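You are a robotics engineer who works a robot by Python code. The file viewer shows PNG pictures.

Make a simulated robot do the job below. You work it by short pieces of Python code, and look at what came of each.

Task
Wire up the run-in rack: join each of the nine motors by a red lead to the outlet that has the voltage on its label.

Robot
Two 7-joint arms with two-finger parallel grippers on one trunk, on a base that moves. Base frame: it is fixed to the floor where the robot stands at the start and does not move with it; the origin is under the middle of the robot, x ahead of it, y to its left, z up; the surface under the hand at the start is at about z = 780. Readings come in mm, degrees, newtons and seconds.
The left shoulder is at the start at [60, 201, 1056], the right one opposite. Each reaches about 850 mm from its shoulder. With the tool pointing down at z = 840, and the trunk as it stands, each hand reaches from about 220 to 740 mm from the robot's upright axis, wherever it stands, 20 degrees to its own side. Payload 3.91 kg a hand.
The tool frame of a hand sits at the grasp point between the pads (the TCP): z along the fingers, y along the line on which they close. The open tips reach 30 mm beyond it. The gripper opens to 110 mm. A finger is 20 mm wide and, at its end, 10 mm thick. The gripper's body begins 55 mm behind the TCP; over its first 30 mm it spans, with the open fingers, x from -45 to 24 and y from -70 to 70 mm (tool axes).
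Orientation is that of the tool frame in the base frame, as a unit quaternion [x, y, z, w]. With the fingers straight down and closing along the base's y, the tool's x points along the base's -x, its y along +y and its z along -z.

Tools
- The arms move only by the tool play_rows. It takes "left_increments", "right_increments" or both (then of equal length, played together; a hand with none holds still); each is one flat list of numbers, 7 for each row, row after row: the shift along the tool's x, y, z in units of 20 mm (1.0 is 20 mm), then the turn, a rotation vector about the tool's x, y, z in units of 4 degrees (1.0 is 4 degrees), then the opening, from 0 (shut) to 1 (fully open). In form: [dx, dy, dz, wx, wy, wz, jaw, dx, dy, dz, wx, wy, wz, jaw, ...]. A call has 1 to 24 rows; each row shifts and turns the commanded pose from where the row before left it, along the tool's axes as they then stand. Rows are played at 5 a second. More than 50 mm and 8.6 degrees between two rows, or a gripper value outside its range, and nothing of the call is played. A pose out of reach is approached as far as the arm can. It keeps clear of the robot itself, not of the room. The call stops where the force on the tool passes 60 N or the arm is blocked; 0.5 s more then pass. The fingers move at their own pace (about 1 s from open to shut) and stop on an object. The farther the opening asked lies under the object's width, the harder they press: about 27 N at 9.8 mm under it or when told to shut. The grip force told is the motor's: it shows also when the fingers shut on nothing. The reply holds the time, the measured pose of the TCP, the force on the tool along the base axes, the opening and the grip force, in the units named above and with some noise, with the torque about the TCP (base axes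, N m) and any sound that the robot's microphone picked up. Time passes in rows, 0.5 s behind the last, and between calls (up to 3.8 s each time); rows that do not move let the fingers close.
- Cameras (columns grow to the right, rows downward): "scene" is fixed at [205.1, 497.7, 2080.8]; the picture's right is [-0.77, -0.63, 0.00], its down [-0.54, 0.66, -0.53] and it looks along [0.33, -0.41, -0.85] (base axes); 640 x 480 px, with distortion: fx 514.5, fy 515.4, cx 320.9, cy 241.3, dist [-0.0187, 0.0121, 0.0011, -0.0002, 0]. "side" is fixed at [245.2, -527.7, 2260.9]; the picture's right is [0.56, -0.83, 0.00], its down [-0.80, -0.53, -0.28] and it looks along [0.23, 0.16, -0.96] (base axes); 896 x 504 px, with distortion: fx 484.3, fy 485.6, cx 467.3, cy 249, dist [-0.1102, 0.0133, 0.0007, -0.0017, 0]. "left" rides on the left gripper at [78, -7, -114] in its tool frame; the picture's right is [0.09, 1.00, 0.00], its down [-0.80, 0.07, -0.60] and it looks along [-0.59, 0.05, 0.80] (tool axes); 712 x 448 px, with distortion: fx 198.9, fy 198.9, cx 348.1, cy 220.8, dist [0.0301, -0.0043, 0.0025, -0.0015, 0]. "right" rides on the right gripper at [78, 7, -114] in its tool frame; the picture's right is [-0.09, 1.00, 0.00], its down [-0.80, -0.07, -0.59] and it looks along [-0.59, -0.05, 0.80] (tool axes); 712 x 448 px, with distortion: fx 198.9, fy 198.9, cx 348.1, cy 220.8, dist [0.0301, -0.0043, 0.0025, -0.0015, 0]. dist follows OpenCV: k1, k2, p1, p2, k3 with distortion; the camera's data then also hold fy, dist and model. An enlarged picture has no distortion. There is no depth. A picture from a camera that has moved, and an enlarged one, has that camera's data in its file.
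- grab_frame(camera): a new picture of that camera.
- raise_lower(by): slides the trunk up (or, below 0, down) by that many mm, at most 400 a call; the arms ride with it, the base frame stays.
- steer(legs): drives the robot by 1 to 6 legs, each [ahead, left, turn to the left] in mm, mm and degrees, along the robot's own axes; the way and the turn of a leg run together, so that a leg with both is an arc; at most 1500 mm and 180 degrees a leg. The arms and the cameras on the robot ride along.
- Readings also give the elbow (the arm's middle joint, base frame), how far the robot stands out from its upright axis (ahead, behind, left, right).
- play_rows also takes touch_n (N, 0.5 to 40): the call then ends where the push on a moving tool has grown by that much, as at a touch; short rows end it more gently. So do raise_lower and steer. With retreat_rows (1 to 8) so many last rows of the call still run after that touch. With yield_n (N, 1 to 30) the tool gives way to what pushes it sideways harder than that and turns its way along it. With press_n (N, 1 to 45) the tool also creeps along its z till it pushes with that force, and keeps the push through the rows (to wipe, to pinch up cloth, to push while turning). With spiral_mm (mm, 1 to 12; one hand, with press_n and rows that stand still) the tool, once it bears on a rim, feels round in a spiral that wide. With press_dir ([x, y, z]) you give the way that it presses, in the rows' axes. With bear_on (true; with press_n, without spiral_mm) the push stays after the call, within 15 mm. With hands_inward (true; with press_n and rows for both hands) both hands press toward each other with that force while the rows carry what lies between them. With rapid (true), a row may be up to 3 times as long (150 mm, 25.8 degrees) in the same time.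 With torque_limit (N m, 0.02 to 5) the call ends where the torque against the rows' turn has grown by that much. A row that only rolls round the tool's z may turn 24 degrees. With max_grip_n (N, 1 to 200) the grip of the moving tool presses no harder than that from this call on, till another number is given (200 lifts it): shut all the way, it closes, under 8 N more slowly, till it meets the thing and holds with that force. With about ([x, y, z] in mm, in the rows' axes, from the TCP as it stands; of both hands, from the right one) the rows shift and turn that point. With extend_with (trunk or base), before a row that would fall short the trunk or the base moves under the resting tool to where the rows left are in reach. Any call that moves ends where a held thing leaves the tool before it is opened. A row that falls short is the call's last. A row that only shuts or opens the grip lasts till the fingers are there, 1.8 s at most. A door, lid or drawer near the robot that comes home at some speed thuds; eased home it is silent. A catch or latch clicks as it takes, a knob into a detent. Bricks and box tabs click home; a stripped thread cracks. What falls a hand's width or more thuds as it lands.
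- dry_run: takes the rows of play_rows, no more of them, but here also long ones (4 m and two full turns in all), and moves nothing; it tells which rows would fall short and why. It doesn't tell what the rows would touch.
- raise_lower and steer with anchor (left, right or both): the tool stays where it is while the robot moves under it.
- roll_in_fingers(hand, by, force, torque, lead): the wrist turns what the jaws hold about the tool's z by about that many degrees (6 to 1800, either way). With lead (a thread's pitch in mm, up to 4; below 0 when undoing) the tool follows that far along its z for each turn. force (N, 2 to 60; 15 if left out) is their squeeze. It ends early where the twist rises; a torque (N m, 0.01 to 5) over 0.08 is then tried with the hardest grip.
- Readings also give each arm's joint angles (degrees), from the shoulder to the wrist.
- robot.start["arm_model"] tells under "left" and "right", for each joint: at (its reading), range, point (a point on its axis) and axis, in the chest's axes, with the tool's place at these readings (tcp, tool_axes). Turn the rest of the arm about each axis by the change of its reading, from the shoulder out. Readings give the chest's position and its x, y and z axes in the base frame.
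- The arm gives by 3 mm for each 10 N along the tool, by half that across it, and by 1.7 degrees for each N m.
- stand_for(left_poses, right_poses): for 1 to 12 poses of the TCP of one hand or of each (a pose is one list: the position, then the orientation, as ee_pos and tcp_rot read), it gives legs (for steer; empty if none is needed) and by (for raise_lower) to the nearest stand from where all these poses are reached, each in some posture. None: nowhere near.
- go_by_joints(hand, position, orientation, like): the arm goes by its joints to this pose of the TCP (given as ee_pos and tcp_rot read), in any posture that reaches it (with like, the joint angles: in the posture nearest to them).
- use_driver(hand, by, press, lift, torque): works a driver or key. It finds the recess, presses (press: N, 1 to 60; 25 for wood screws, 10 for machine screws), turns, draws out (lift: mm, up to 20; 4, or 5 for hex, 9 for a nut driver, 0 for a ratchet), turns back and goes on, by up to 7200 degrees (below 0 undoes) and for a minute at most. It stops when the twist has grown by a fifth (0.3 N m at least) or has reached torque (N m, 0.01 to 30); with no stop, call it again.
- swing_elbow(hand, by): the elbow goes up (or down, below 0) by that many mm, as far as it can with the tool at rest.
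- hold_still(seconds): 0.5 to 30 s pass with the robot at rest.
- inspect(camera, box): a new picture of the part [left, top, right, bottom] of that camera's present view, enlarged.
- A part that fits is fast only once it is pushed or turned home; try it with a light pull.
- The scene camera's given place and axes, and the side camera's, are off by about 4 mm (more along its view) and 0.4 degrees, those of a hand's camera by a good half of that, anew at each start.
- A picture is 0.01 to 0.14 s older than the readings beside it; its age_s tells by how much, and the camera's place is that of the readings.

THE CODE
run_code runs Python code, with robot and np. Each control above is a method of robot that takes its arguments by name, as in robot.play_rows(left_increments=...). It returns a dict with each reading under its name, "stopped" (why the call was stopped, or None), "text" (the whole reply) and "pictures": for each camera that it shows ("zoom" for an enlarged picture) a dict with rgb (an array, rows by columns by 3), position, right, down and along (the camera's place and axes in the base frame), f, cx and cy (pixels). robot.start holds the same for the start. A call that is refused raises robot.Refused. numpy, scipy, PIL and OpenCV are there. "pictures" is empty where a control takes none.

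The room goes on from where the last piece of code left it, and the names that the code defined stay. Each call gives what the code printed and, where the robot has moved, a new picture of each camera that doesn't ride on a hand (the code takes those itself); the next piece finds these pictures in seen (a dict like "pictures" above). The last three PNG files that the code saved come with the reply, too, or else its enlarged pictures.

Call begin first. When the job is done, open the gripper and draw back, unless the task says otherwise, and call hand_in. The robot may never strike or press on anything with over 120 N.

Request:
begin()

```text
The code runs in /workdir/runs/start0.
time: 0.0
left_ee_pos: [397.4, 200.4, 1130.9]
left_tcp_rot: [0.0, 1.0, 0.001, -0.001]
left_ft_force: [0.0, 0.1, -0.3]
left_moment: [0.01, 0.0, -0.02]
left_opening: 110.0
left_grasp_force: 0.0
left_joint angles: [-17.6, 7.9, -1.7, 95.3, -19.2, 82.9, 19.4]
left_elbow: [106.1, 302.0, 1371.1]
right_ee_pos: [362.8, -106.3, 1144.9]
right_tcp_rot: [0.001, 1.0, 0.0, -0.001]
right_ft_force: [-0.7, -1.0, 0.5]
right_moment: [0.01, -0.01, 0.01]
right_opening: 110.0
right_grasp_force: 0.1
right_joint angles: [-23.8, 9.8, 9.9, 96.9, -18.3, 85.2, 37.1]
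right_elbow: [113.8, -292.7, 1379.7]
trunk travel left (down, up): [-500.0, 90.0]
robot x, y, heading: [0.8, -1.1, -0.4]
stands out: [446.0, 287.0, 373.0, 368.0]
chest position: [1.7, 0.8, 1056.1]
chest axes: [[1.0, 0.0, -0.0013], [0.0, 1.0, -0.0002], [0.0013, 0.0002, 1.0]]
at 0 s; pictures: scene, side
```

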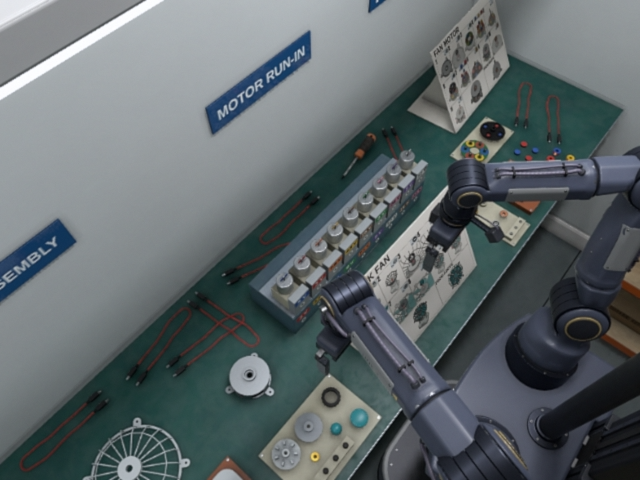

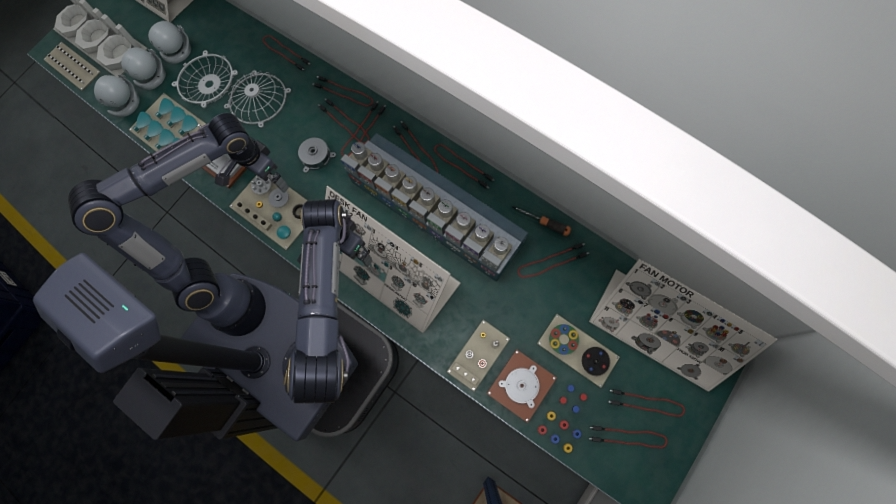

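```python
from PIL import Image
import time
def save(p,name,s=1):
    im=Image.fromarray(p['rgb'] if isinstance(p,dict) else p)
    if s!=1: im=im.resize((int(im.width*s),int(im.height*s)),Image.LANCZOS)
    im.save(name)
print(robot.start.keys())
print(robot.start['arm_model'])
r=robot.grab_frame(camera='left'); save(r['pictures']['left'],'a.png',1.5)
print({k:v for k,v in r['pictures']['left'].items() if k!='rgb'})
r=robot.grab_frame(camera='right'); save(r['pictures']['right'],'b.png',1.5)
r=robot.inspect(camera='scene',box=[230,130,450,350]); save(r['pictures']['zoom'],'c.png')
print(r['text'])
print({k:v for k,v in r['pictures']['zoom'].items() if k!='rgb'}, r['pictures']['zoom']['rgb'].shape)
```

```text
dict_keys(['stopped', 'text', 'time', 'left_ee_pos', 'left_tcp_rot', 'left_ft_force', 'left_moment', 'left_opening', 'left_grasp_force', 'left_joint angles', 'left_elbow', 'right_ee_pos', 'right_tcp_rot', 'right_ft_force', 'right_moment', 'right_opening', 'right_grasp_force', 'right_joint angles', 'right_elbow', 'trunk travel left (down, up)', 'robot x, y, heading', 'stands out', 'chest position', 'chest axes', 'pictures', 'arm_model'])
{'left': {'at': [-17.62, 7.92, -1.66, 95.25, -19.18, 82.95, 19.36], 'range': [[-129.0, 129.0], [-84.0, 118.0], [-147.0, 147.0], [2.0, 152.0], [-164.0, 164.0], [-115.0, 115.0], [-172.0, 172.0]], 'point': [[58.8, 146.1, -150.9], [58.6, 201.2, 0.3], [71.8, 231.7, 96.2], [102.6, 302.7, 319.7], [196.1, 269.9, 307.6], [394.8, 200.1, 281.9], [394.9, 200.1, 211.9]], 'axis': [[-0.0012, 0.3427, 0.9394], [0.3031, 0.8954, -0.3263], [-0.1301, -0.3003, -0.9449], [0.2756, 0.9045, -0.3254], [-0.9365, 0.329, 0.1213], [0.3316, 0.9434, 0.0007], [-0.0016, -0.0002, 1.0]], 'slides': [False, False, False, False, False, False, False], 'tcp': [395.1, 200.1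, 76.9], 'tool_axes': [[-1.0, 0.0001, -0.0016], [0.0001, 1.0, 0.0002], [0.0016, 0.0002, -1.0]]}, 'right': {'at': [-23.77, 9.77, 9.91, 96.89, -18.32, 85.22, 37.13], 'range': [[-129.0, 129.0], [-84.0, 118.0], [-147.0, 147.0], [2.0, 152.0], [-164.0, 164.0], [-115.0, 115.0], [-172.0, 172.0]], 'point': [[58.8, -146.4, -150.9], [58.6, -201.6, 0.3], [74.3, -229.3, 96.5], [110.7, -294.1, 321.2], [190.1, -234.1, 313.0], [358.6, -106.4, 295.6], [358.8, -106.4, 225.6]], 'axis': [[0.0012, 0.3431, -0.9393], [-0.4035, 0.8596, 0.3134], [0.1541, -0.2738, 0.9494], [-0.5527, 0.7726, 0.3125], [0.7946, 0.6016, -0.0819], [-0.6037, 0.7972, -0.0008], [0.0015, 0.0002, -1.0]], 'slides': [False, False, False, False, False, False, False], 'tcp': [359.0, -106.4, 90.6], 'tool_axes': [[-1.0, 0.0, -0.0015], [0.0, 1.0, 0.0002], [0.0015, 0.0002, -1.0]]}}
{'position': array([ 318.8,  193.9, 1245.2]), 'right': array([-8.740e-02,  9.961e-01,  9.000e-04]), 'down': array([0.8017, 0.0698, 0.5937]), 'along': array([ 0.5913,  0.0526, -0.8047]), 'f': 198.9, 'cx': 348.1, 'cy': 220.8, 'fy': 198.9, 'dist': array([ 0.0301, -0.0043,  0.0025, -0.0015,  0.    ]), 'model': 'radial', 'age_s': 0.017}
2.18 times; it has an f, cx and cy of its own
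{'position': array([ 205.1,  497.7, 2080.8]), 'right': array([-0.7746, -0.6324,  0.    ]), 'down': array([-0.5379,  0.6588, -0.5259]), 'along': array([ 0.3326, -0.4074, -0.8505]), 'f': 1122.1, 'cx': 278.0, 'cy': 243.0, 'age_s': 0.015} (480, 640, 3)
at 0 s; pictures: a.png, b.png, c.png
```

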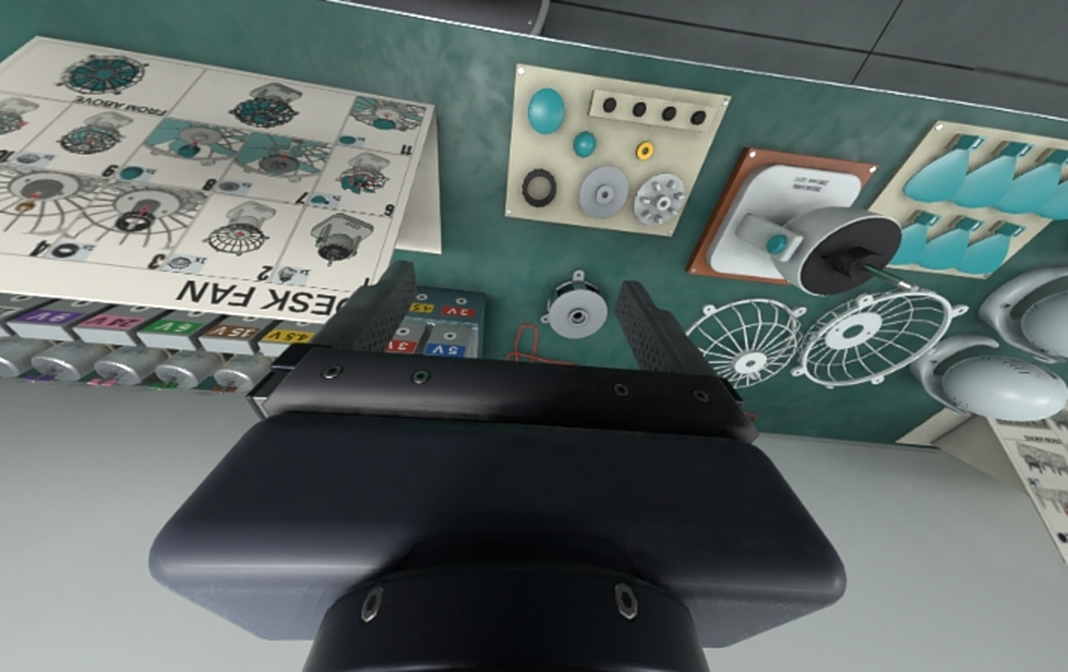

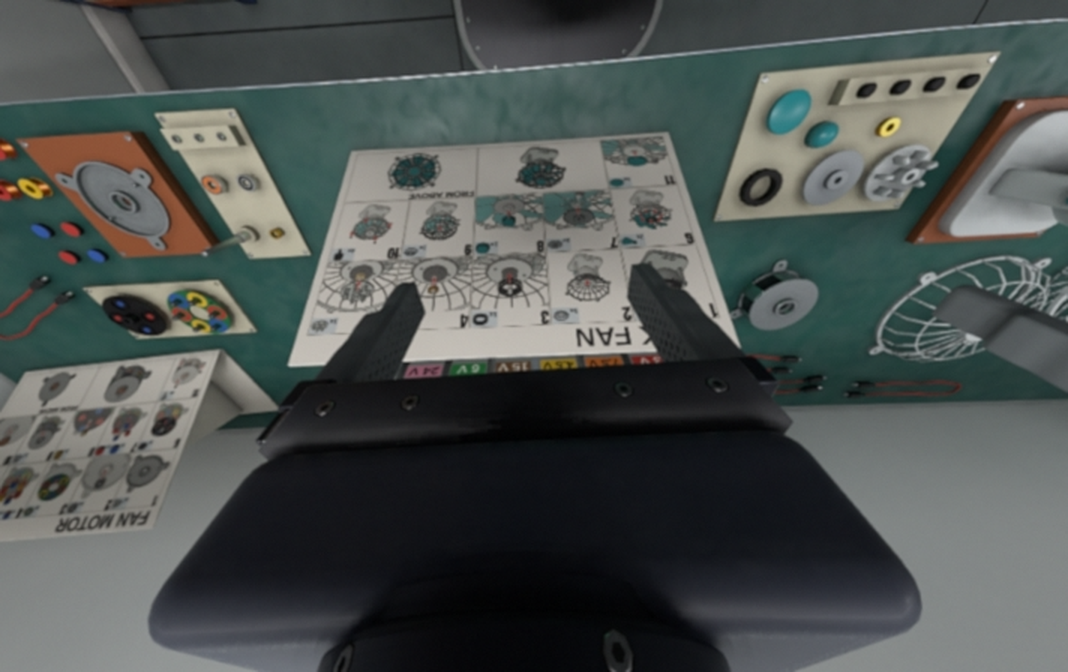

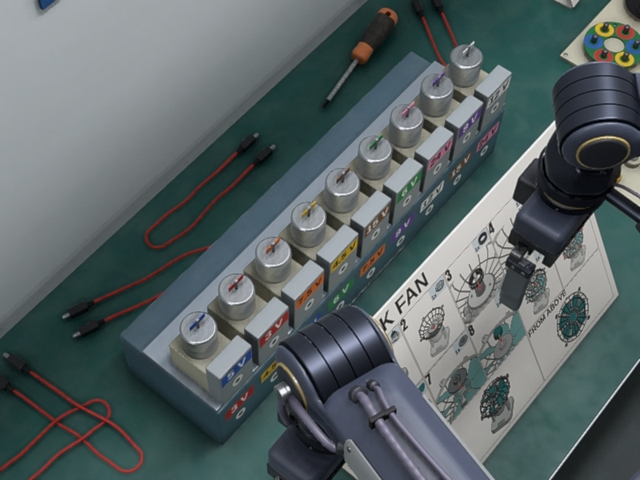

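```python
def zoom(cam,box,name=None,s=1):
    r=robot.inspect(camera=cam,box=[int(b) for b in box]); p=r['pictures']['zoom']
    if name: save(p,name,s)
    return p
z1=zoom('side',[320,120,540,300],'a.png',1.3)
z2=zoom('scene',[240,240,350,340],'b.png',1.5)
z3=zoom('scene',[330,140,440,260],'c.png',1.5)
```

```text
at 0 s; pictures: a.png, b.png, c.png
```

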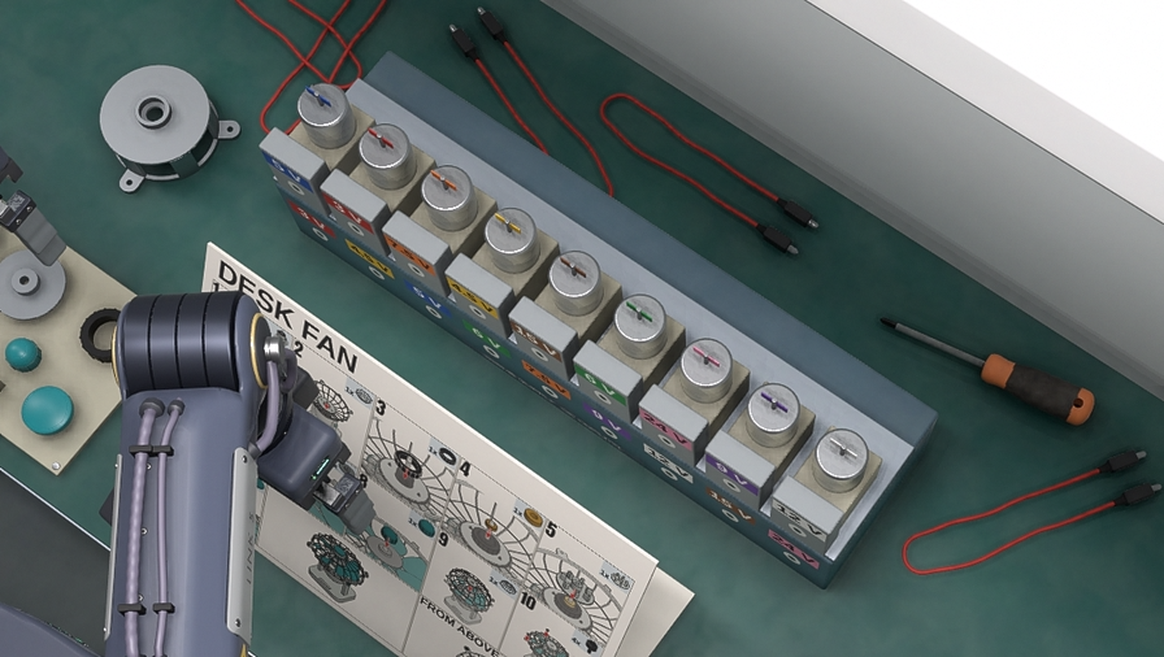

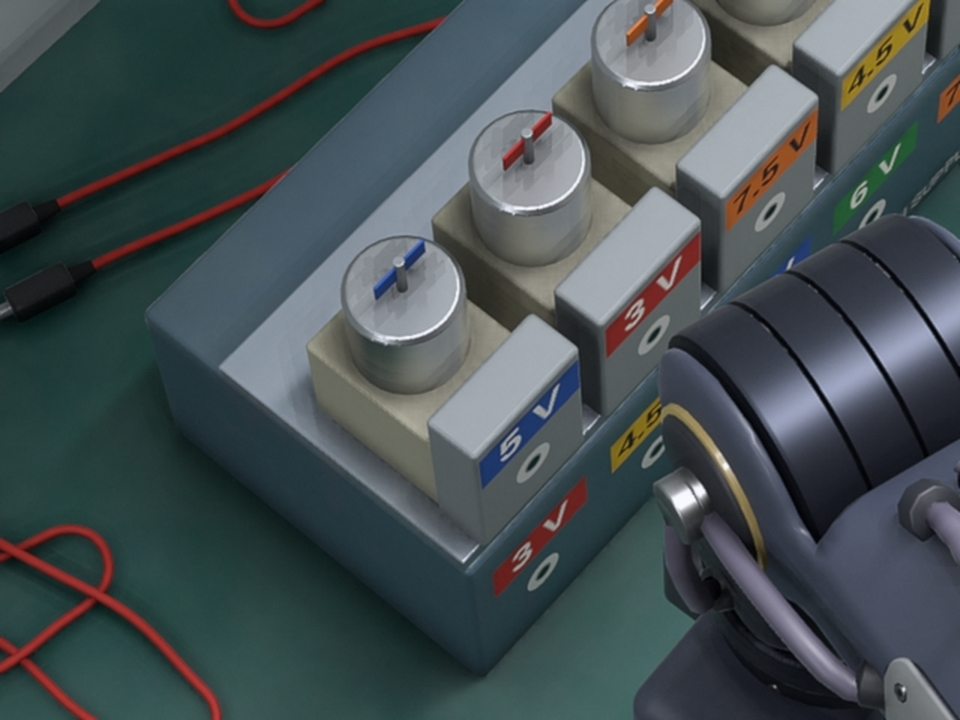

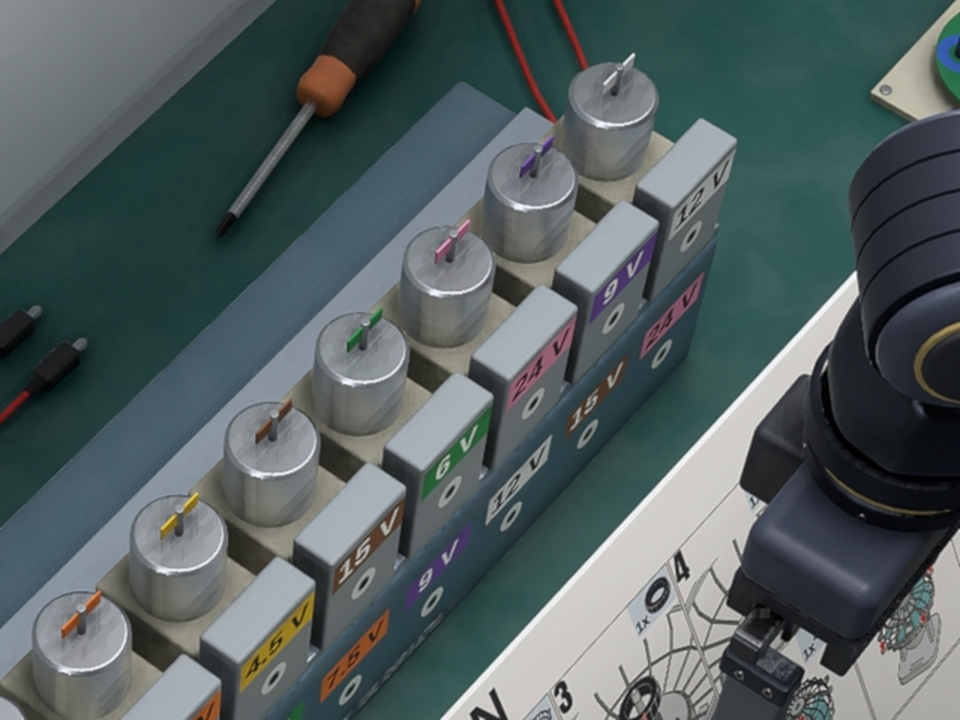

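```python
import cv2
from scipy.spatial.transform import Rotation as Rot
np.set_printoptions(precision=1,suppress=True,linewidth=160)
def camK(p):
    K=np.array([[p['f'],0,p['cx']],[0,p.get('fy',p['f']),p['cy']],[0,0,1.]])
    d=np.array(p.get('dist',np.zeros(5)),float)
    R=np.array([p['right'],p['down'],p['along']],float)
    U,S,Vt=np.linalg.svd(R); R=U@Vt
    return K,d,R,np.array(p['position'],float)
def ray(p,uv):
    K,d,R,C=camK(p)
    n=cv2.undistortPoints(np.array([[uv]],float),K,d)[0,0]
    v=R.T@np.array([n[0],n[1],1.]); return C,v/np.linalg.norm(v)
def onz(p,uv,z):
    C,v=ray(p,uv); return C+v*(z-C[2])/v[2]
def onplane(p,uv,P0,n):
    C,v=ray(p,uv); return C+v*((np.array(P0)-C)@n)/(v@n)
def proj(p,X):
    K,d,R,C=camK(p)
    X=np.atleast_2d(np.array(X,float))
    Xc=(X-C)@R.T
    uv,_=cv2.projectPoints(Xc,np.zeros(3),np.zeros(3),K,d)
    return uv[:,0,:]
def tri(obs):
    A=np.zeros((3,3));b=np.zeros(3);rs=[]
    for p,uv in obs:
        C,v=ray(p,uv);M=np.eye(3)-np.outer(v,v);A+=M;b+=M@C;rs.append((C,M))
    X=np.linalg.solve(A,b)
    return X,np.array([np.linalg.norm(M@(X-C)) for C,M in rs])
def un(uv,s): return ((uv[0]+.5)/s-.5,(uv[1]+.5)/s-.5)
# sockets
print('5V motor',tri([(z1,un((295,186),1.3)),(z2,un((533,462),1.5))]))
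print('3V motor',tri([(z1,un((356,227),1.3)),(z2,un((653,334),1.5))]))
print('3V out',tri([(z1,un((320,232),1.3)),(z2,un((543,571),1.5))]))
print('12V motor',tri([(z1,un((797,529),1.3)),(z3,un((690,235),1.5))]))
print('24V out',tri([(z1,un((792,558),1.3)),(z3,un((661,353),1.5))]))
print('screwdriver tip',tri([(z1,un((881,321),1.3)),(z3,un((219,234),1.5))]))
print('rack FL bottom',tri([(z1,un((299,231),1.3)),(z2,un((483,675),1.5))]))
print('rack BL top',tri([(z1,un((388,52),1.3)),(z2,un((147,317),1.5))]))
print('rack BR top',tri([(z1,un((938,414),1.3)),(z3,un((461,83),1.5))]))
print('motor 5V top',tri([(z1,un((318,95),1.3)),(z2,un((400,261),1.5))]))
S0=robot.start['pictures']
print('sign TR',tri([(S0['side'],(451,275))  ,(S0['scene'],(449,179))]))
for uv in [(328,186),(451,275),(461,282),(424,332)]: print(onz(S0['side'],uv,780),onz(S0['side'],uv,900))
za=zoom('side',[250,20,450,170],'a.png',1.3)
zb=zoom('scene',[0,270,280,480],'b.png',1.5)
zc=zoom('side',[500,220,760,480],'c.png',1.3)
```

```text
5V motor (array([574.5, 117.5, 937.5]), array([0.8, 0.8]))
3V motor (array([574. ,  54. , 935.7]), array([0.5, 0.5]))
3V out (array([574.3, 117. , 845.1]), array([1.1, 1.1]))
12V motor (array([ 564. , -388.2,  935.9]), array([2.3, 2.3]))
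24V out (array([ 563.2, -388.6,  842.9]), array([2.5, 2.5]))
screwdriver tip (array([ 796.6, -332.2,  806.8]), array([2.3, 2.3]))
rack FL bottom (array([574.6, 150.4, 808.2]), array([0.2, 0.2]))
rack BL top (array([731.2, 148. , 897.3]), array([1.1, 1.1]))
rack BR top (array([ 719.7, -427. ,  896.8]), array([2.3, 2.3]))
motor 5V top (array([ 629.8,  114.9, 1011.5]), array([0.1, 0.1]))
sign TR (array([ 462.6, -336.1, 1063.1]), array([6.9, 6.9]))
[526.8 221.9 780. ] [504.  161.2 900. ]
[ 505.3 -291.8  780. ] [ 484.2 -310.9  900. ]
[ 504.2 -330.4  780. ] [ 483.2 -346.4  900. ]
[ 312.8 -323.8  780. ] [ 307.3 -340.3  900. ]
at 0 s; pictures: a.png, b.png, c.png
```

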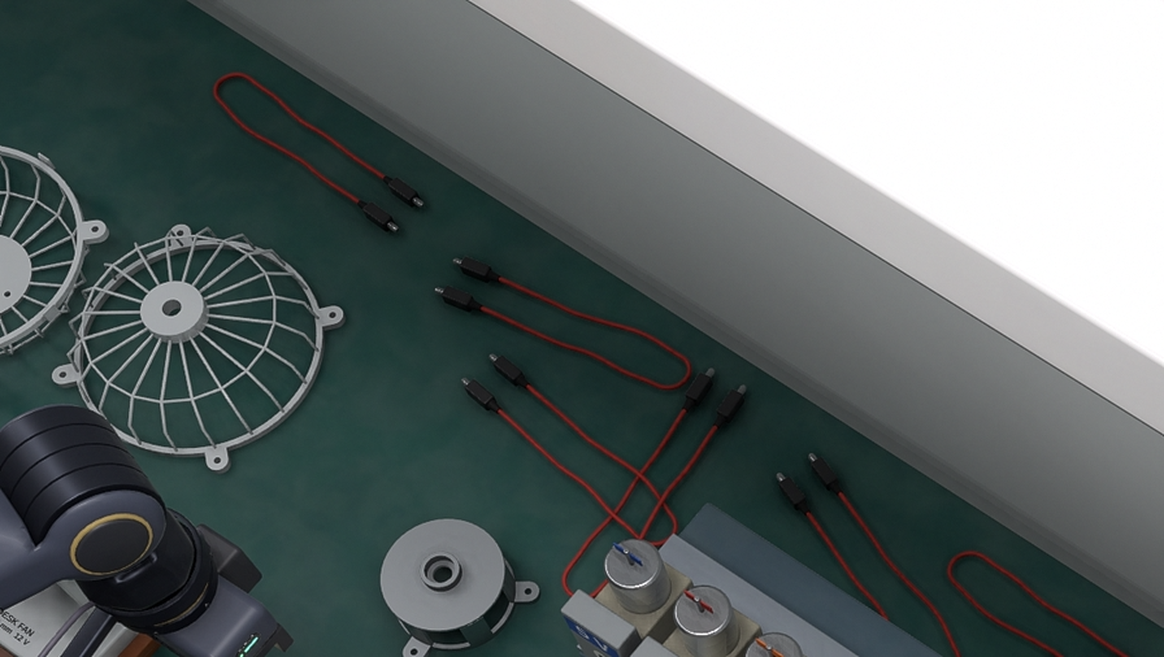

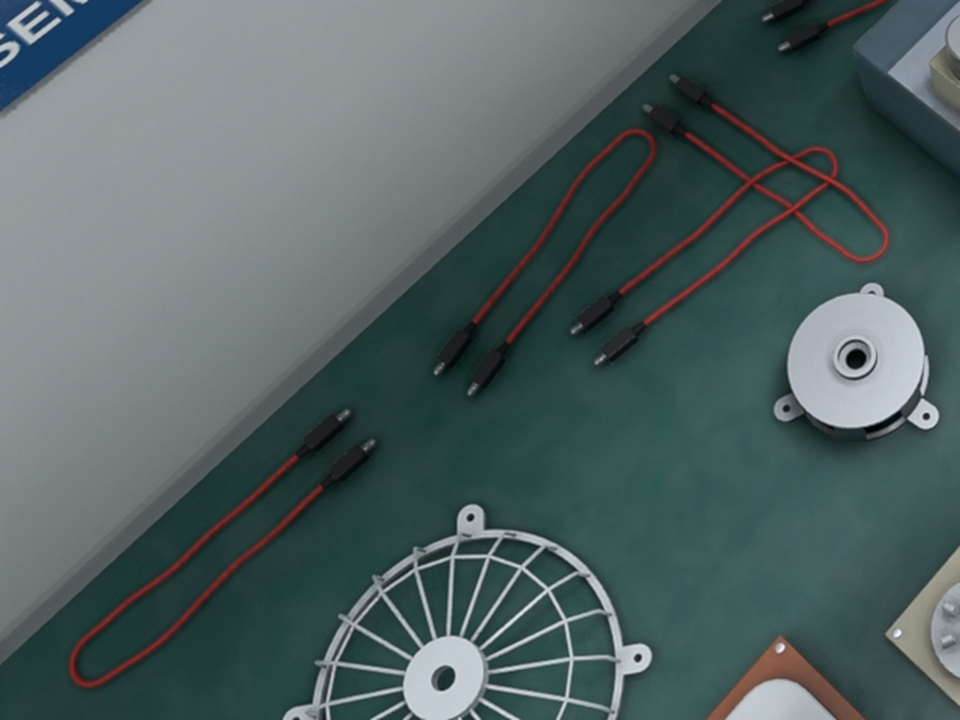

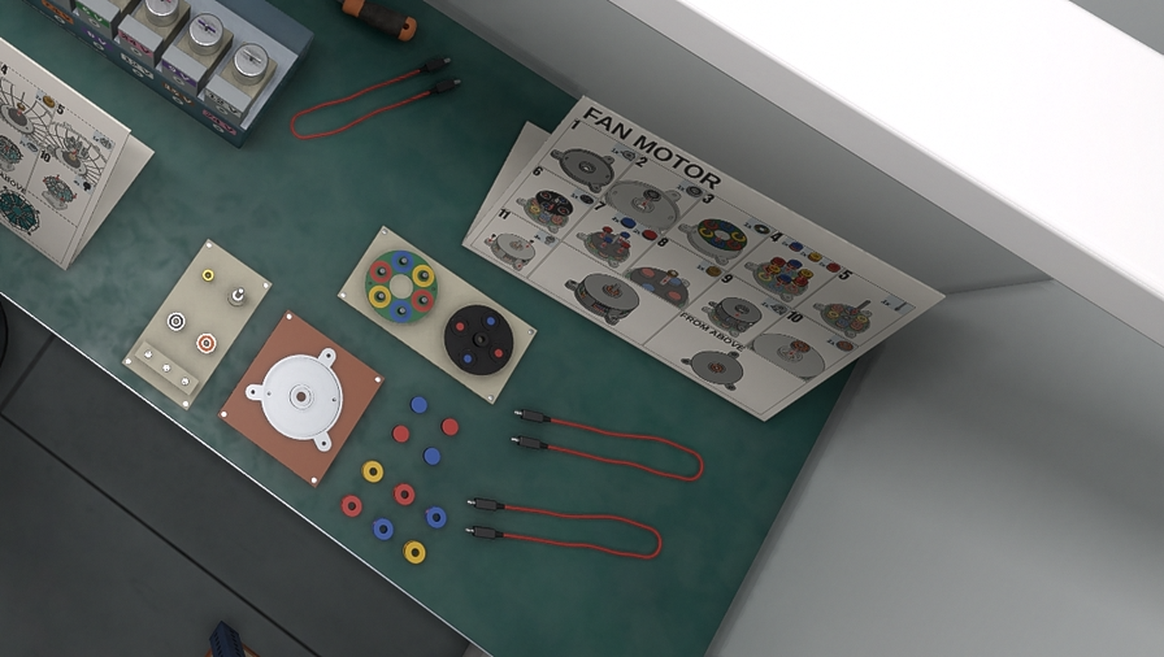

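```python
L0=robot.grab_frame(camera='left')['pictures']['left']; R0=robot.grab_frame(camera='right')['pictures']['right']
u=lambda x,y:un((x,y),1.5); v=lambda x,y:un((x,y),1.3)
print('sign TR',tri([(R0,u(289,365)),(z1,v(658,562)),(zc,v(131,130))]))
print('sign FR',tri([(R0,u(351,151)),(L0,u(37,37)),(zc,v(66,269))]))
print('sign FL',tri([(R0,u(668,132)),(L0,u(436,104))]))
print('plate corner',tri([(R0,u(717,219)),(L0,u(505,216))]))
print('plate corner',tri([(R0,u(999,53)),(L0,u(731,96))]))
print('yellow',tri([(R0,u(889,127)),(L0,u(645,150))]))
print('plate corner R',tri([(R0,u(311,255)),(zc,v(208,239))]))
print('plate corner R',tri([(R0,u(256,331)),(zc,v(337,295))]))
for z in (790,800,805):
    print('sign BL',onz(L0,u(441,253),z),'BR',onz(z1,v(694,594),z),'FR',onz(zc,v(66,269),z))
for z in (950,970,990,1010):
    print('TL',onz(z1,v(208,242),z),'TR',onz(z1,v(658,562),z))
w=lambda x,y:un((x,y),1.5)
pl={'A1':((421,203),(349,413)),'A2':((395,228),(373,443)),'B1':((455,261),(436,374)),'B2':((436,290),(470,395)),'C1':((491,357),(572,333)),'C2':((464,381),(596,364)),'D1':((712,371),(645,107)),'D2':((743,388),(672,78)),'E1':((812,456),(764,19)),'E2':((780,476),(780,48))}
for k,(a,b) in pl.items(): print(k,tri([(za,v(*a)),(zb,w(*b))]))
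zl=zoom('left',[200,40,360,260],'a.png',1.5)
zr=zoom('right',[150,70,330,280],'b.png',1.5)
zs=zoom('side',[400,250,484,340],'c.png',1.3)
```

```text
sign TR (array([ 459. , -331.9, 1049.7]), array([1.3, 0.4, 1.1]))
sign FR (array([ 309.4, -325.4,  790.5]), array([4.2, 3.1, 1.9]))
sign FL (array([324.4,  89.8, 785.5]), array([0.9, 0.9]))
plate corner (array([442.3, 180.1, 796.5]), array([0.8, 0.8]))
plate corner (array([285.9, 437.2, 794.4]), array([0.7, 0.7]))
yellow (array([346.1, 353. , 801.1]), array([0.3, 0.3]))
plate corner R (array([ 442.8, -453. ,  794.3]), array([0.7, 0.7]))
plate corner R (array([ 513. , -606.3,  825.2]), array([47.6, 47.6]))
sign BL [510.6  81.9 790. ] BR [ 498.8 -331.1  790. ] FR [ 310.  -323.6  790. ]
sign BL [506.4  84.4 800. ] BR [ 497.1 -332.4  800. ] FR [ 309.5 -324.9  800. ]
sign BL [504.3  85.6 805. ] BR [ 496.3 -333.1  805. ] FR [ 309.3 -325.6  805. ]
TL [493.3 139.8 950. ] TR [ 476.7 -315.3  950. ]
TL [489.5 129.6 970. ] TR [ 473.1 -318.5  970. ]
TL [485.7 119.4 990. ] TR [ 469.6 -321.8  990. ]
TL [ 481.9  109.2 1010. ] TR [ 466.1 -325.  1010. ]
A1 (array([852.8, 567.5, 812.5]), array([5.1, 5.1]))
A2 (array([821.3, 570.1, 812.9]), array([4.4, 4.4]))
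B1 (array([826.3, 509.2, 809.7]), array([3.7, 3.7]))
B2 (array([794.3, 503.5, 811.2]), array([3.6, 3.6]))
C1 (array([771. , 425.4, 809.5]), array([2.4, 2.4]))
C2 (array([740.2, 430. , 809.2]), array([2.7, 2.7]))
D1 (array([865.3, 264.3, 807.2]), array([1.9, 1.9]))
D2 (array([867. , 232.9, 807.4]), array([1.6, 1.6]))
E1 (array([847.9, 147.6, 806.3]), array([1.2, 1.2]))
E2 (array([818.2, 158.5, 806.8]), array([0.9, 0.9]))
at 0 s; pictures: a.png, b.png, c.png
```

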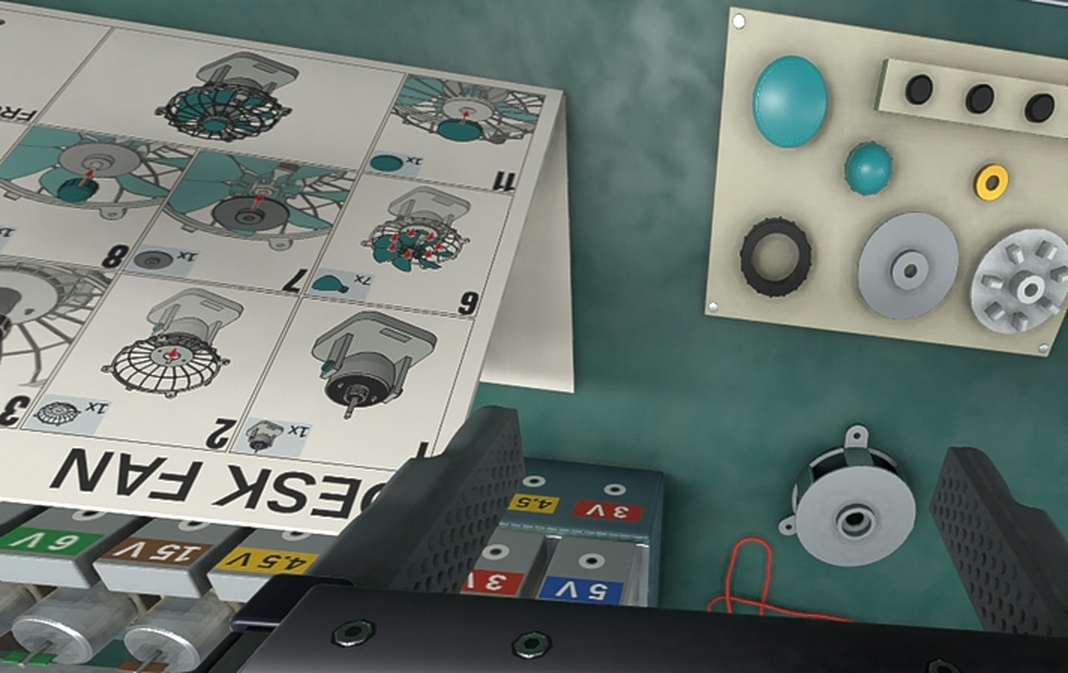

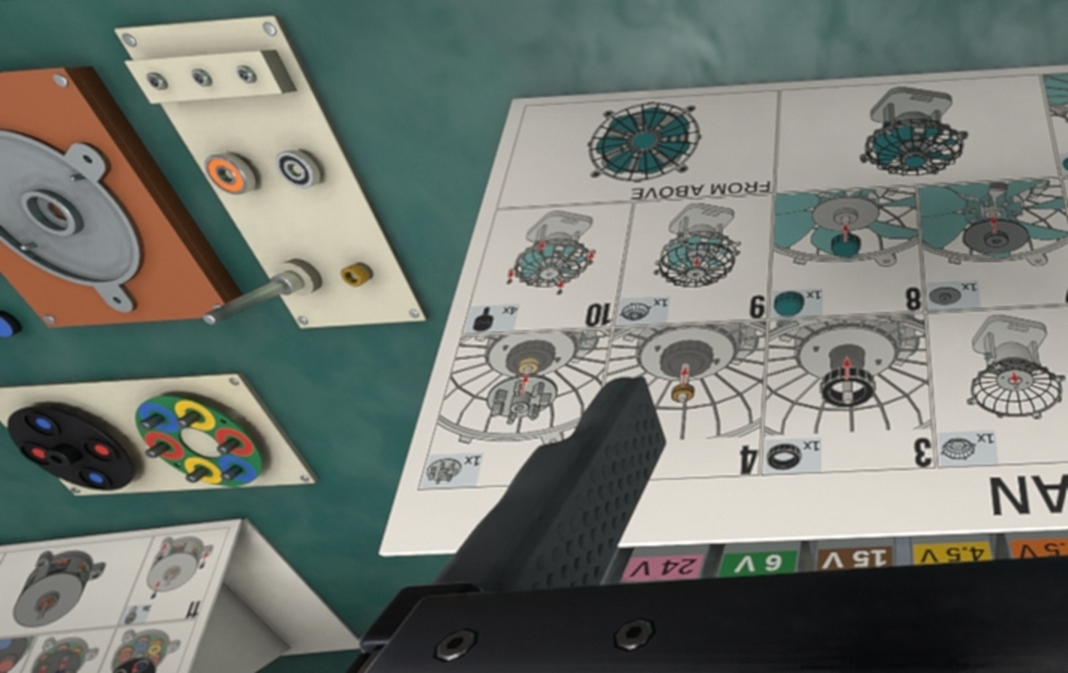

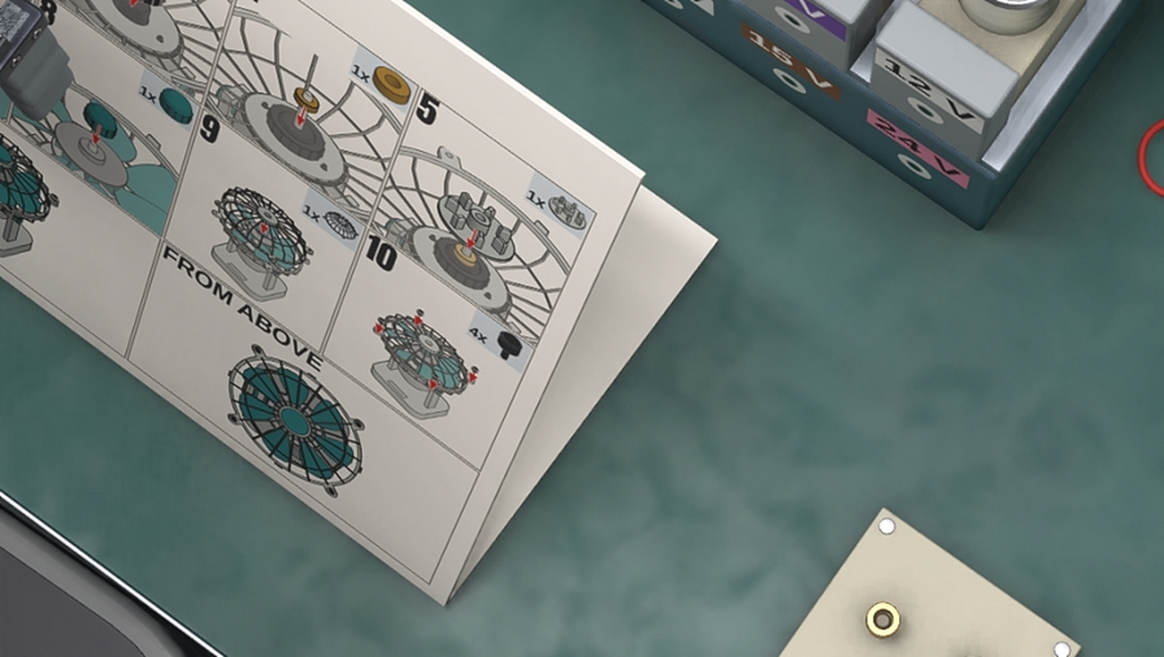

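```python
def ortho(ps,x0,x1,y0,y1,z,res=1.0,grid=100):
    # picture: up = +x, left = +y
    xs=np.arange(x1,x0,-res); ys=np.arange(y1,y0,-res)
    X,Y=np.meshgrid(xs,ys,indexing='ij')
    P=np.stack([X.ravel(),Y.ravel(),np.full(X.size,z)],1)
    out=np.zeros(X.shape+(3,),np.uint8)
    for p in (ps if isinstance(ps,list) else [ps]):
        uv=fproj(p,P).reshape(X.shape+(2,)).astype(np.float32)
        h,w_=p['rgb'].shape[:2]
        m=(uv[...,0]>=0)&(uv[...,0]<w_-1)&(uv[...,1]>=0)&(uv[...,1]<h-1)
        im=cv2.remap(np.ascontiguousarray(p['rgb']),uv[...,0],uv[...,1],cv2.INTER_CUBIC)
        out[m]=im[m]
    if grid:
        for x in np.arange(np.ceil(x0/grid)*grid,x1,grid):
            r=int(round((x1-x)/res)); 
            if r<out.shape[0]:
                out[r,::4]=(255,255,0); cv2.putText(out,str(int(x)),(2,r-2),0,0.4,(255,255,0),1)
        for y in np.arange(np.ceil(y0/grid)*grid,y1,grid):
            c=int(round((y1-y)/res)); 
            if c<out.shape[1]:
                out[::4,c]=(255,255,0); cv2.putText(out,str(int(y)),(c+2,12),0,0.4,(255,255,0),1)
    return out
def fproj(p,P):
    K,d,R,C=camK(p); Xc=(np.atleast_2d(P)-C)@R.T
    zc_=np.where(Xc[:,2]>1,Xc[:,2],np.nan)
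    x=Xc[:,0]/zc_;y=Xc[:,1]/zc_;r2=x*x+y*y
    k=1+d[0]*r2+d[1]*r2*r2+d[4]*r2**3
    xd=x*k+2*d[2]*x*y+d[3]*(r2+2*x*x); yd=y*k+d[2]*(r2+2*y*y)+2*d[3]*x*y
    uv=np.stack([K[0,0]*xd+K[0,2],K[1,1]*yd+K[1,2]],1)
    if np.any(d!=0): uv[r2>6]=-10
    return np.nan_to_num(uv,nan=-10)
def tiles(cam,boxes): return [zoom(cam,b) for b in boxes]
sb=[[x,y,x+320,y+180] for x in (0,288,576) for y in (0,162,324)]
T0=tiles('side',sb)
save(ortho(T0,150,1000,-1250,200,790,1.1),'a.png')
save(ortho(T0,150,1000,-100,1600,790,1.25),'b.png')
T0s=tiles('scene',[[x,y,x+320,y+240] for x in (0,320) for y in (0,240)])
save(ortho(T0s,150,1000,-500,950,790,1.1),'c.png')
```

```text
at 0 s; pictures: a.png, b.png, c.png
```

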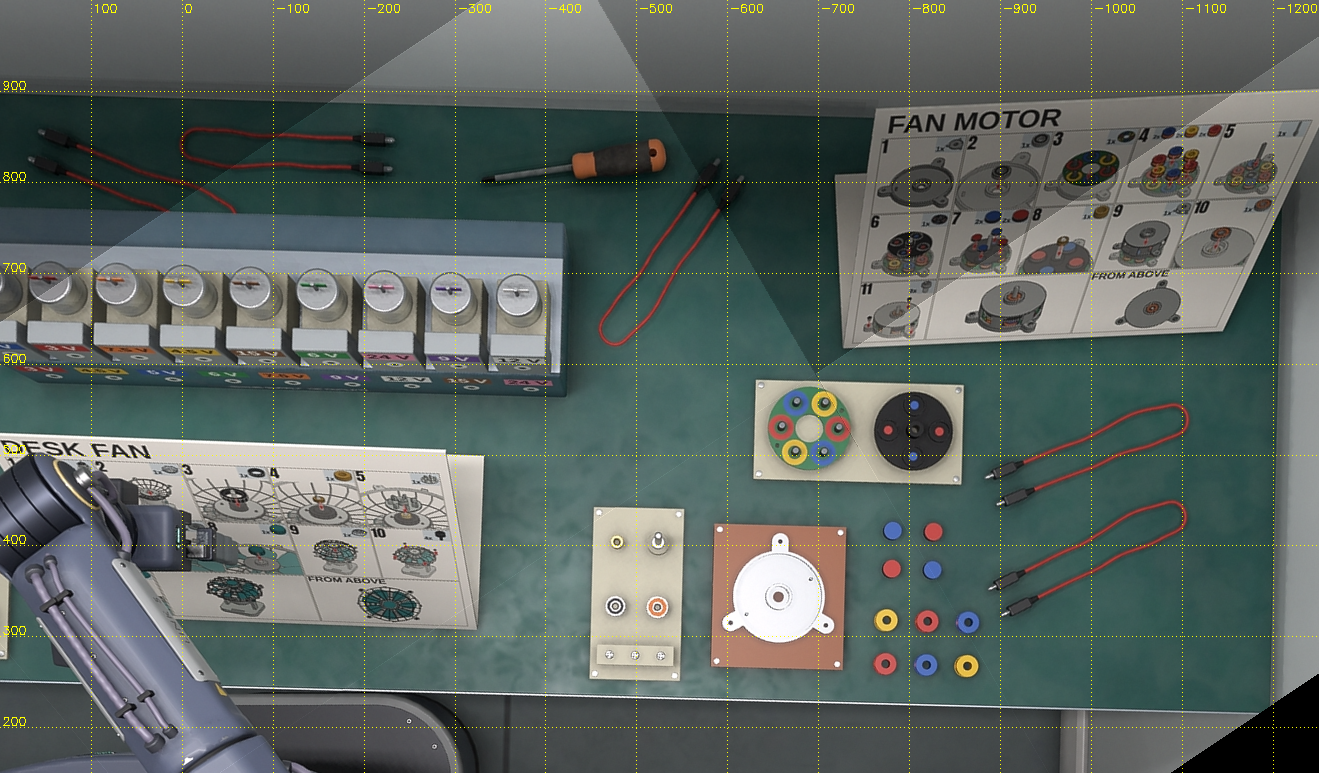

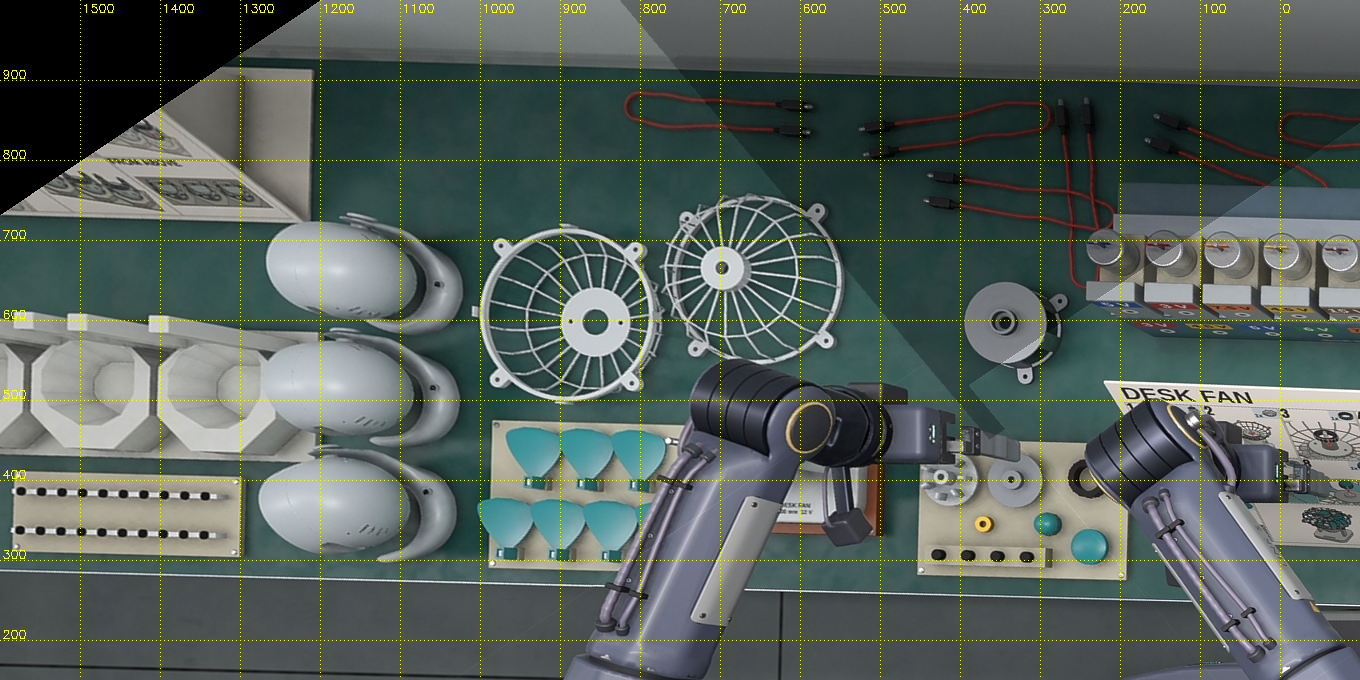

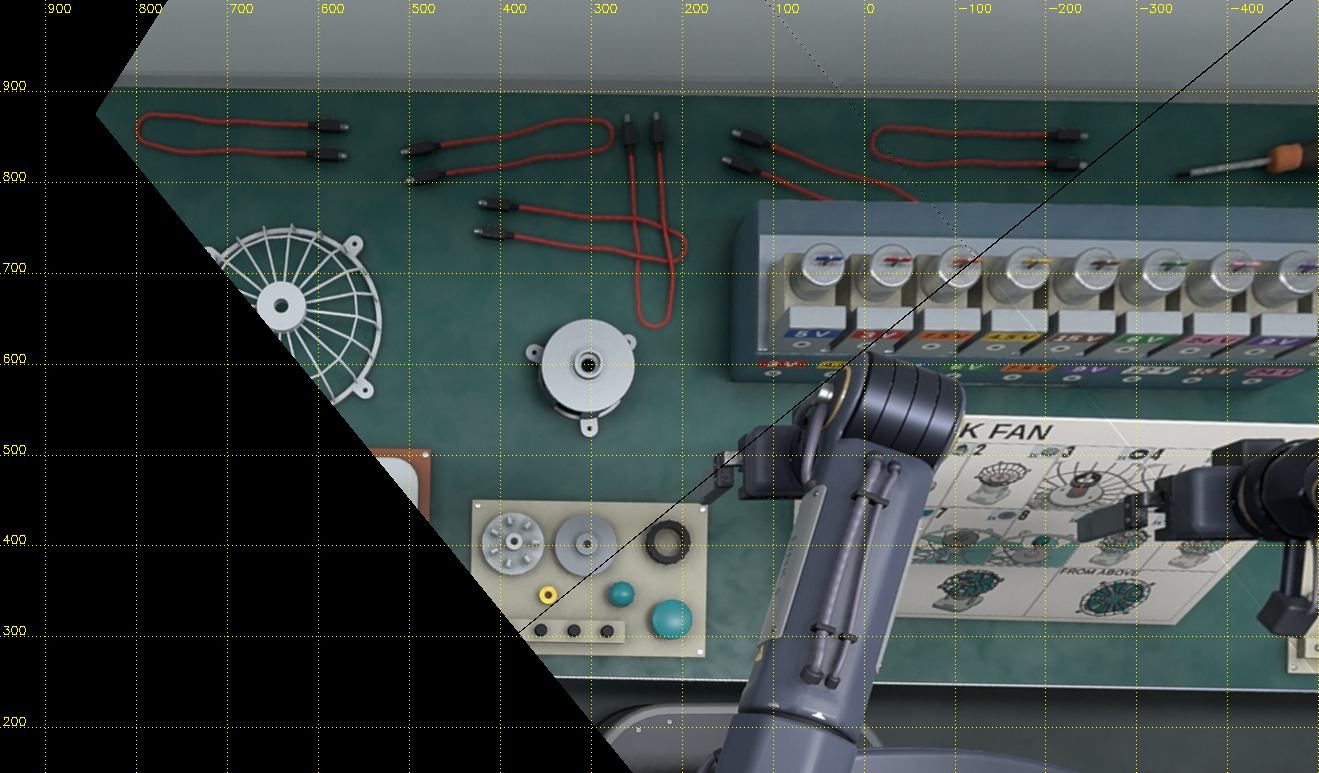

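```python
ST={'last':robot.start}
JAW={'left':1.0,'right':1.0}
def upd(r):
    if 'left_ee_pos' in r: ST['last']=r
    return r
def pose(h,r=None):
    r=r or ST['last']
    return np.array(r[h+'_ee_pos'],float),Rot.from_quat(r[h+'_tcp_rot']).as_matrix()
def brief(h=None,r=None):
    r=r or ST['last']
    for hh in ([h] if h else ['left','right']):
        p,R=pose(hh,r)
        print(hh,'t=%.0f'%r['time'],'p',p,'z',np.array2string(R[:,2],precision=3),'x',np.array2string(R[:,0],precision=3),'F',np.array(r[hh+'_ft_force']),'open',r[hh+'_opening'],'grip',r[hh+'_grasp_force'],'q',np.round(r[hh+'_joint angles']).astype(int),'stop:',r['stopped'])
def extra(r):
    keep=[l for l in r['text'].split('\n') if not any(l.startswith(k) for k in ('time:','left_','right_','trunk travel','robot x','stands out','chest '))]
    return ' | '.join(k for k in keep if k.strip())
def frame(z,x=None,y=None):
    z=np.array(z,float);z/=np.linalg.norm(z)
    if y is not None:
        y=np.array(y,float);y-=z*(y@z);y/=np.linalg.norm(y);x=np.cross(y,z)
    else:
        x=np.array(x,float);x-=z*(x@z);x/=np.linalg.norm(x);y=np.cross(z,x)
    return np.stack([x,y,z],1)
DOWN=frame([0,0,-1],x=[-1,0,0])
def rv(axis,deg): 
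    a=np.array(axis,float); return Rot.from_rotvec(a/np.linalg.norm(a)*np.radians(deg)).as_matrix()
def interp(p0,R0_,p1,R1,step=30,rstep=6,n=None):
    w_=Rot.from_matrix(R0_.T@R1).as_rotvec()
    if n is None: n=max(1,int(np.ceil(max(np.linalg.norm(p1-p0)/step,np.degrees(np.linalg.norm(w_))/rstep))))
    return [(p0+(p1-p0)*i/n,R0_@Rot.from_rotvec(w_*i/n).as_matrix()) for i in range(1,n+1)]
def torows(p0,R0_,path,jaw):
    rows=[]
    for i,(p,R) in enumerate(path):
        j=jaw[i] if isinstance(jaw,(list,np.ndarray)) else jaw
        rows.append(list(R0_.T@(p-p0)/20)+list(np.degrees(Rot.from_matrix(R0_.T@R).as_rotvec())/4)+[float(j)])
        p0,R0_=p,R
    return rows
def flat(rows): return [float(x) for r in rows for x in r]
def play(h,rows,quiet=False,**kw):
    r=None
    for i in range(0,len(rows),24):
        r=upd(robot.play_rows(**{h+'_increments':flat(rows[i:i+24])},**kw))
        JAW[h]=rows[min(i+24,len(rows))-1][6]
        e=extra(r)
        if e and not quiet: print('  >',e)
        if r['stopped']: break
    return r
def mkpath(h,wps,step=30,rstep=6):
    p0,R0_=pose(h); path=[]; p,R=p0,R0_
    for (p1,R1) in wps:
        p1=p if p1 is None else np.array(p1,float); R1=R if R1 is None else R1
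        path+=interp(p,R,p1,R1,step,rstep); p,R=p1,R1
    return p0,R0_,path
def go(h,wps,jaw=None,step=30,rstep=6,**kw):
    p0,R0_,path=mkpath(h,wps,step,rstep)
    return play(h,torows(p0,R0_,path,JAW[h] if jaw is None else jaw),**kw)
def move(h,p=None,R=None,jaw=None,step=30,rstep=6,**kw): return go(h,[(p,R)],jaw,step,rstep,**kw)
def dry(h,wps,step=200,rstep=45):
    p0,R0_,path=mkpath(h,wps,step,rstep)
    r=robot.dry_run(**{h+'_increments':flat(torows(p0,R0_,path,JAW[h]))})
    return r['text']
def setjaw(h,j,n=1,**kw): return play(h,[[0,0,0,0,0,0,j]]*n,**kw)
def grab(c,name=None,s=1.5):
    p=robot.grab_frame(camera=c)['pictures'][c]
    if name: save(p,name,s)
    return p
print(robot.start['right_ee_pos'],robot.start['right_tcp_rot'])
Rv=frame([0,0.55,-0.83],x=[0,-1,0])
wps=[([380,-400,1160],DOWN),([440,-480,1080],Rv)]
print(dry('right',wps))
```

```text
[362.8, -106.3, 1144.9] [0.001, 1.0, 0.0, -0.001]
every row is in reach
at 0 s; pictures: scene, side
```

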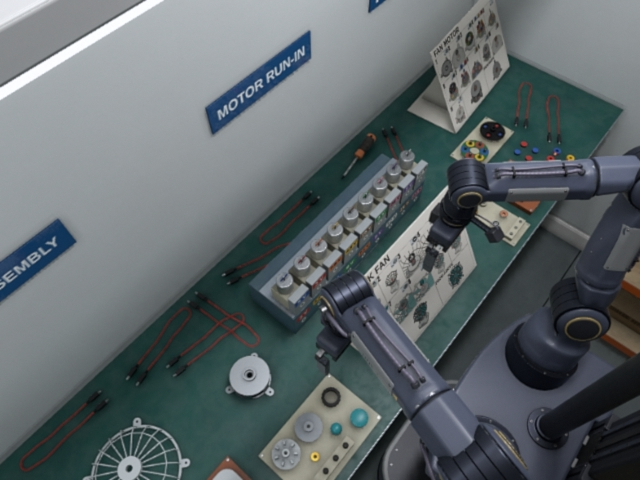

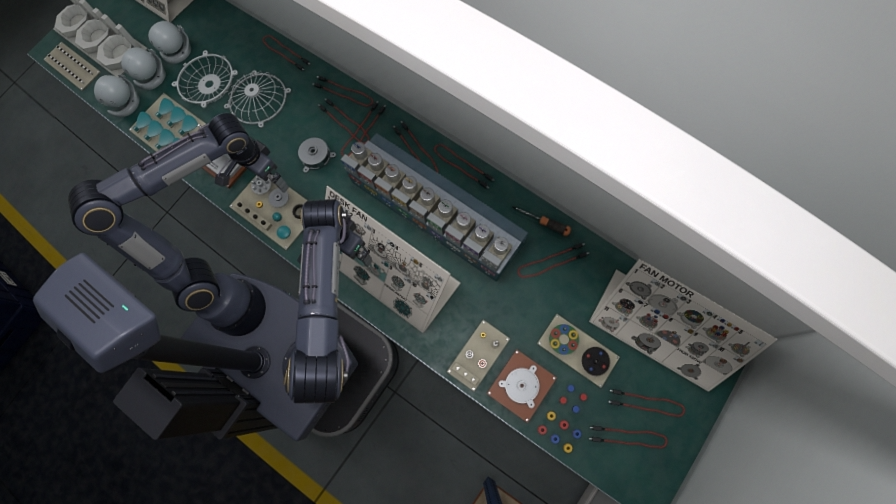

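```python
r=go('right',wps); brief()
Ra=grab('right','a.png')
zoom('scene',[380,150,560,330],'b.png',1.3);
```

```text
> right joints allow a turn about the tool's z of: [310.0, -60.0]
  > right joints allow a turn about the tool's z of: [320.0, -50.0]
left t=7 p [ 398.   199.9 1131.5] z [-0.002  0.002 -1.   ] x [-1.    -0.     0.002] F [0.4 0.3 0.1] open 110.0 grip 0.0 q [-18   8  -2  95 -19  83  19] stop: None
right t=7 p [ 438.9 -481.1 1082.1] z [ 0.003  0.55  -0.835] x [-0.001 -0.835 -0.55 ] F [-0.5  1.   0.4] open 110.0 grip 0.1 q [  34   30   -9   55   15  104 -130] stop: None
at 7 s; pictures: scene, side, a.png, b.png
```

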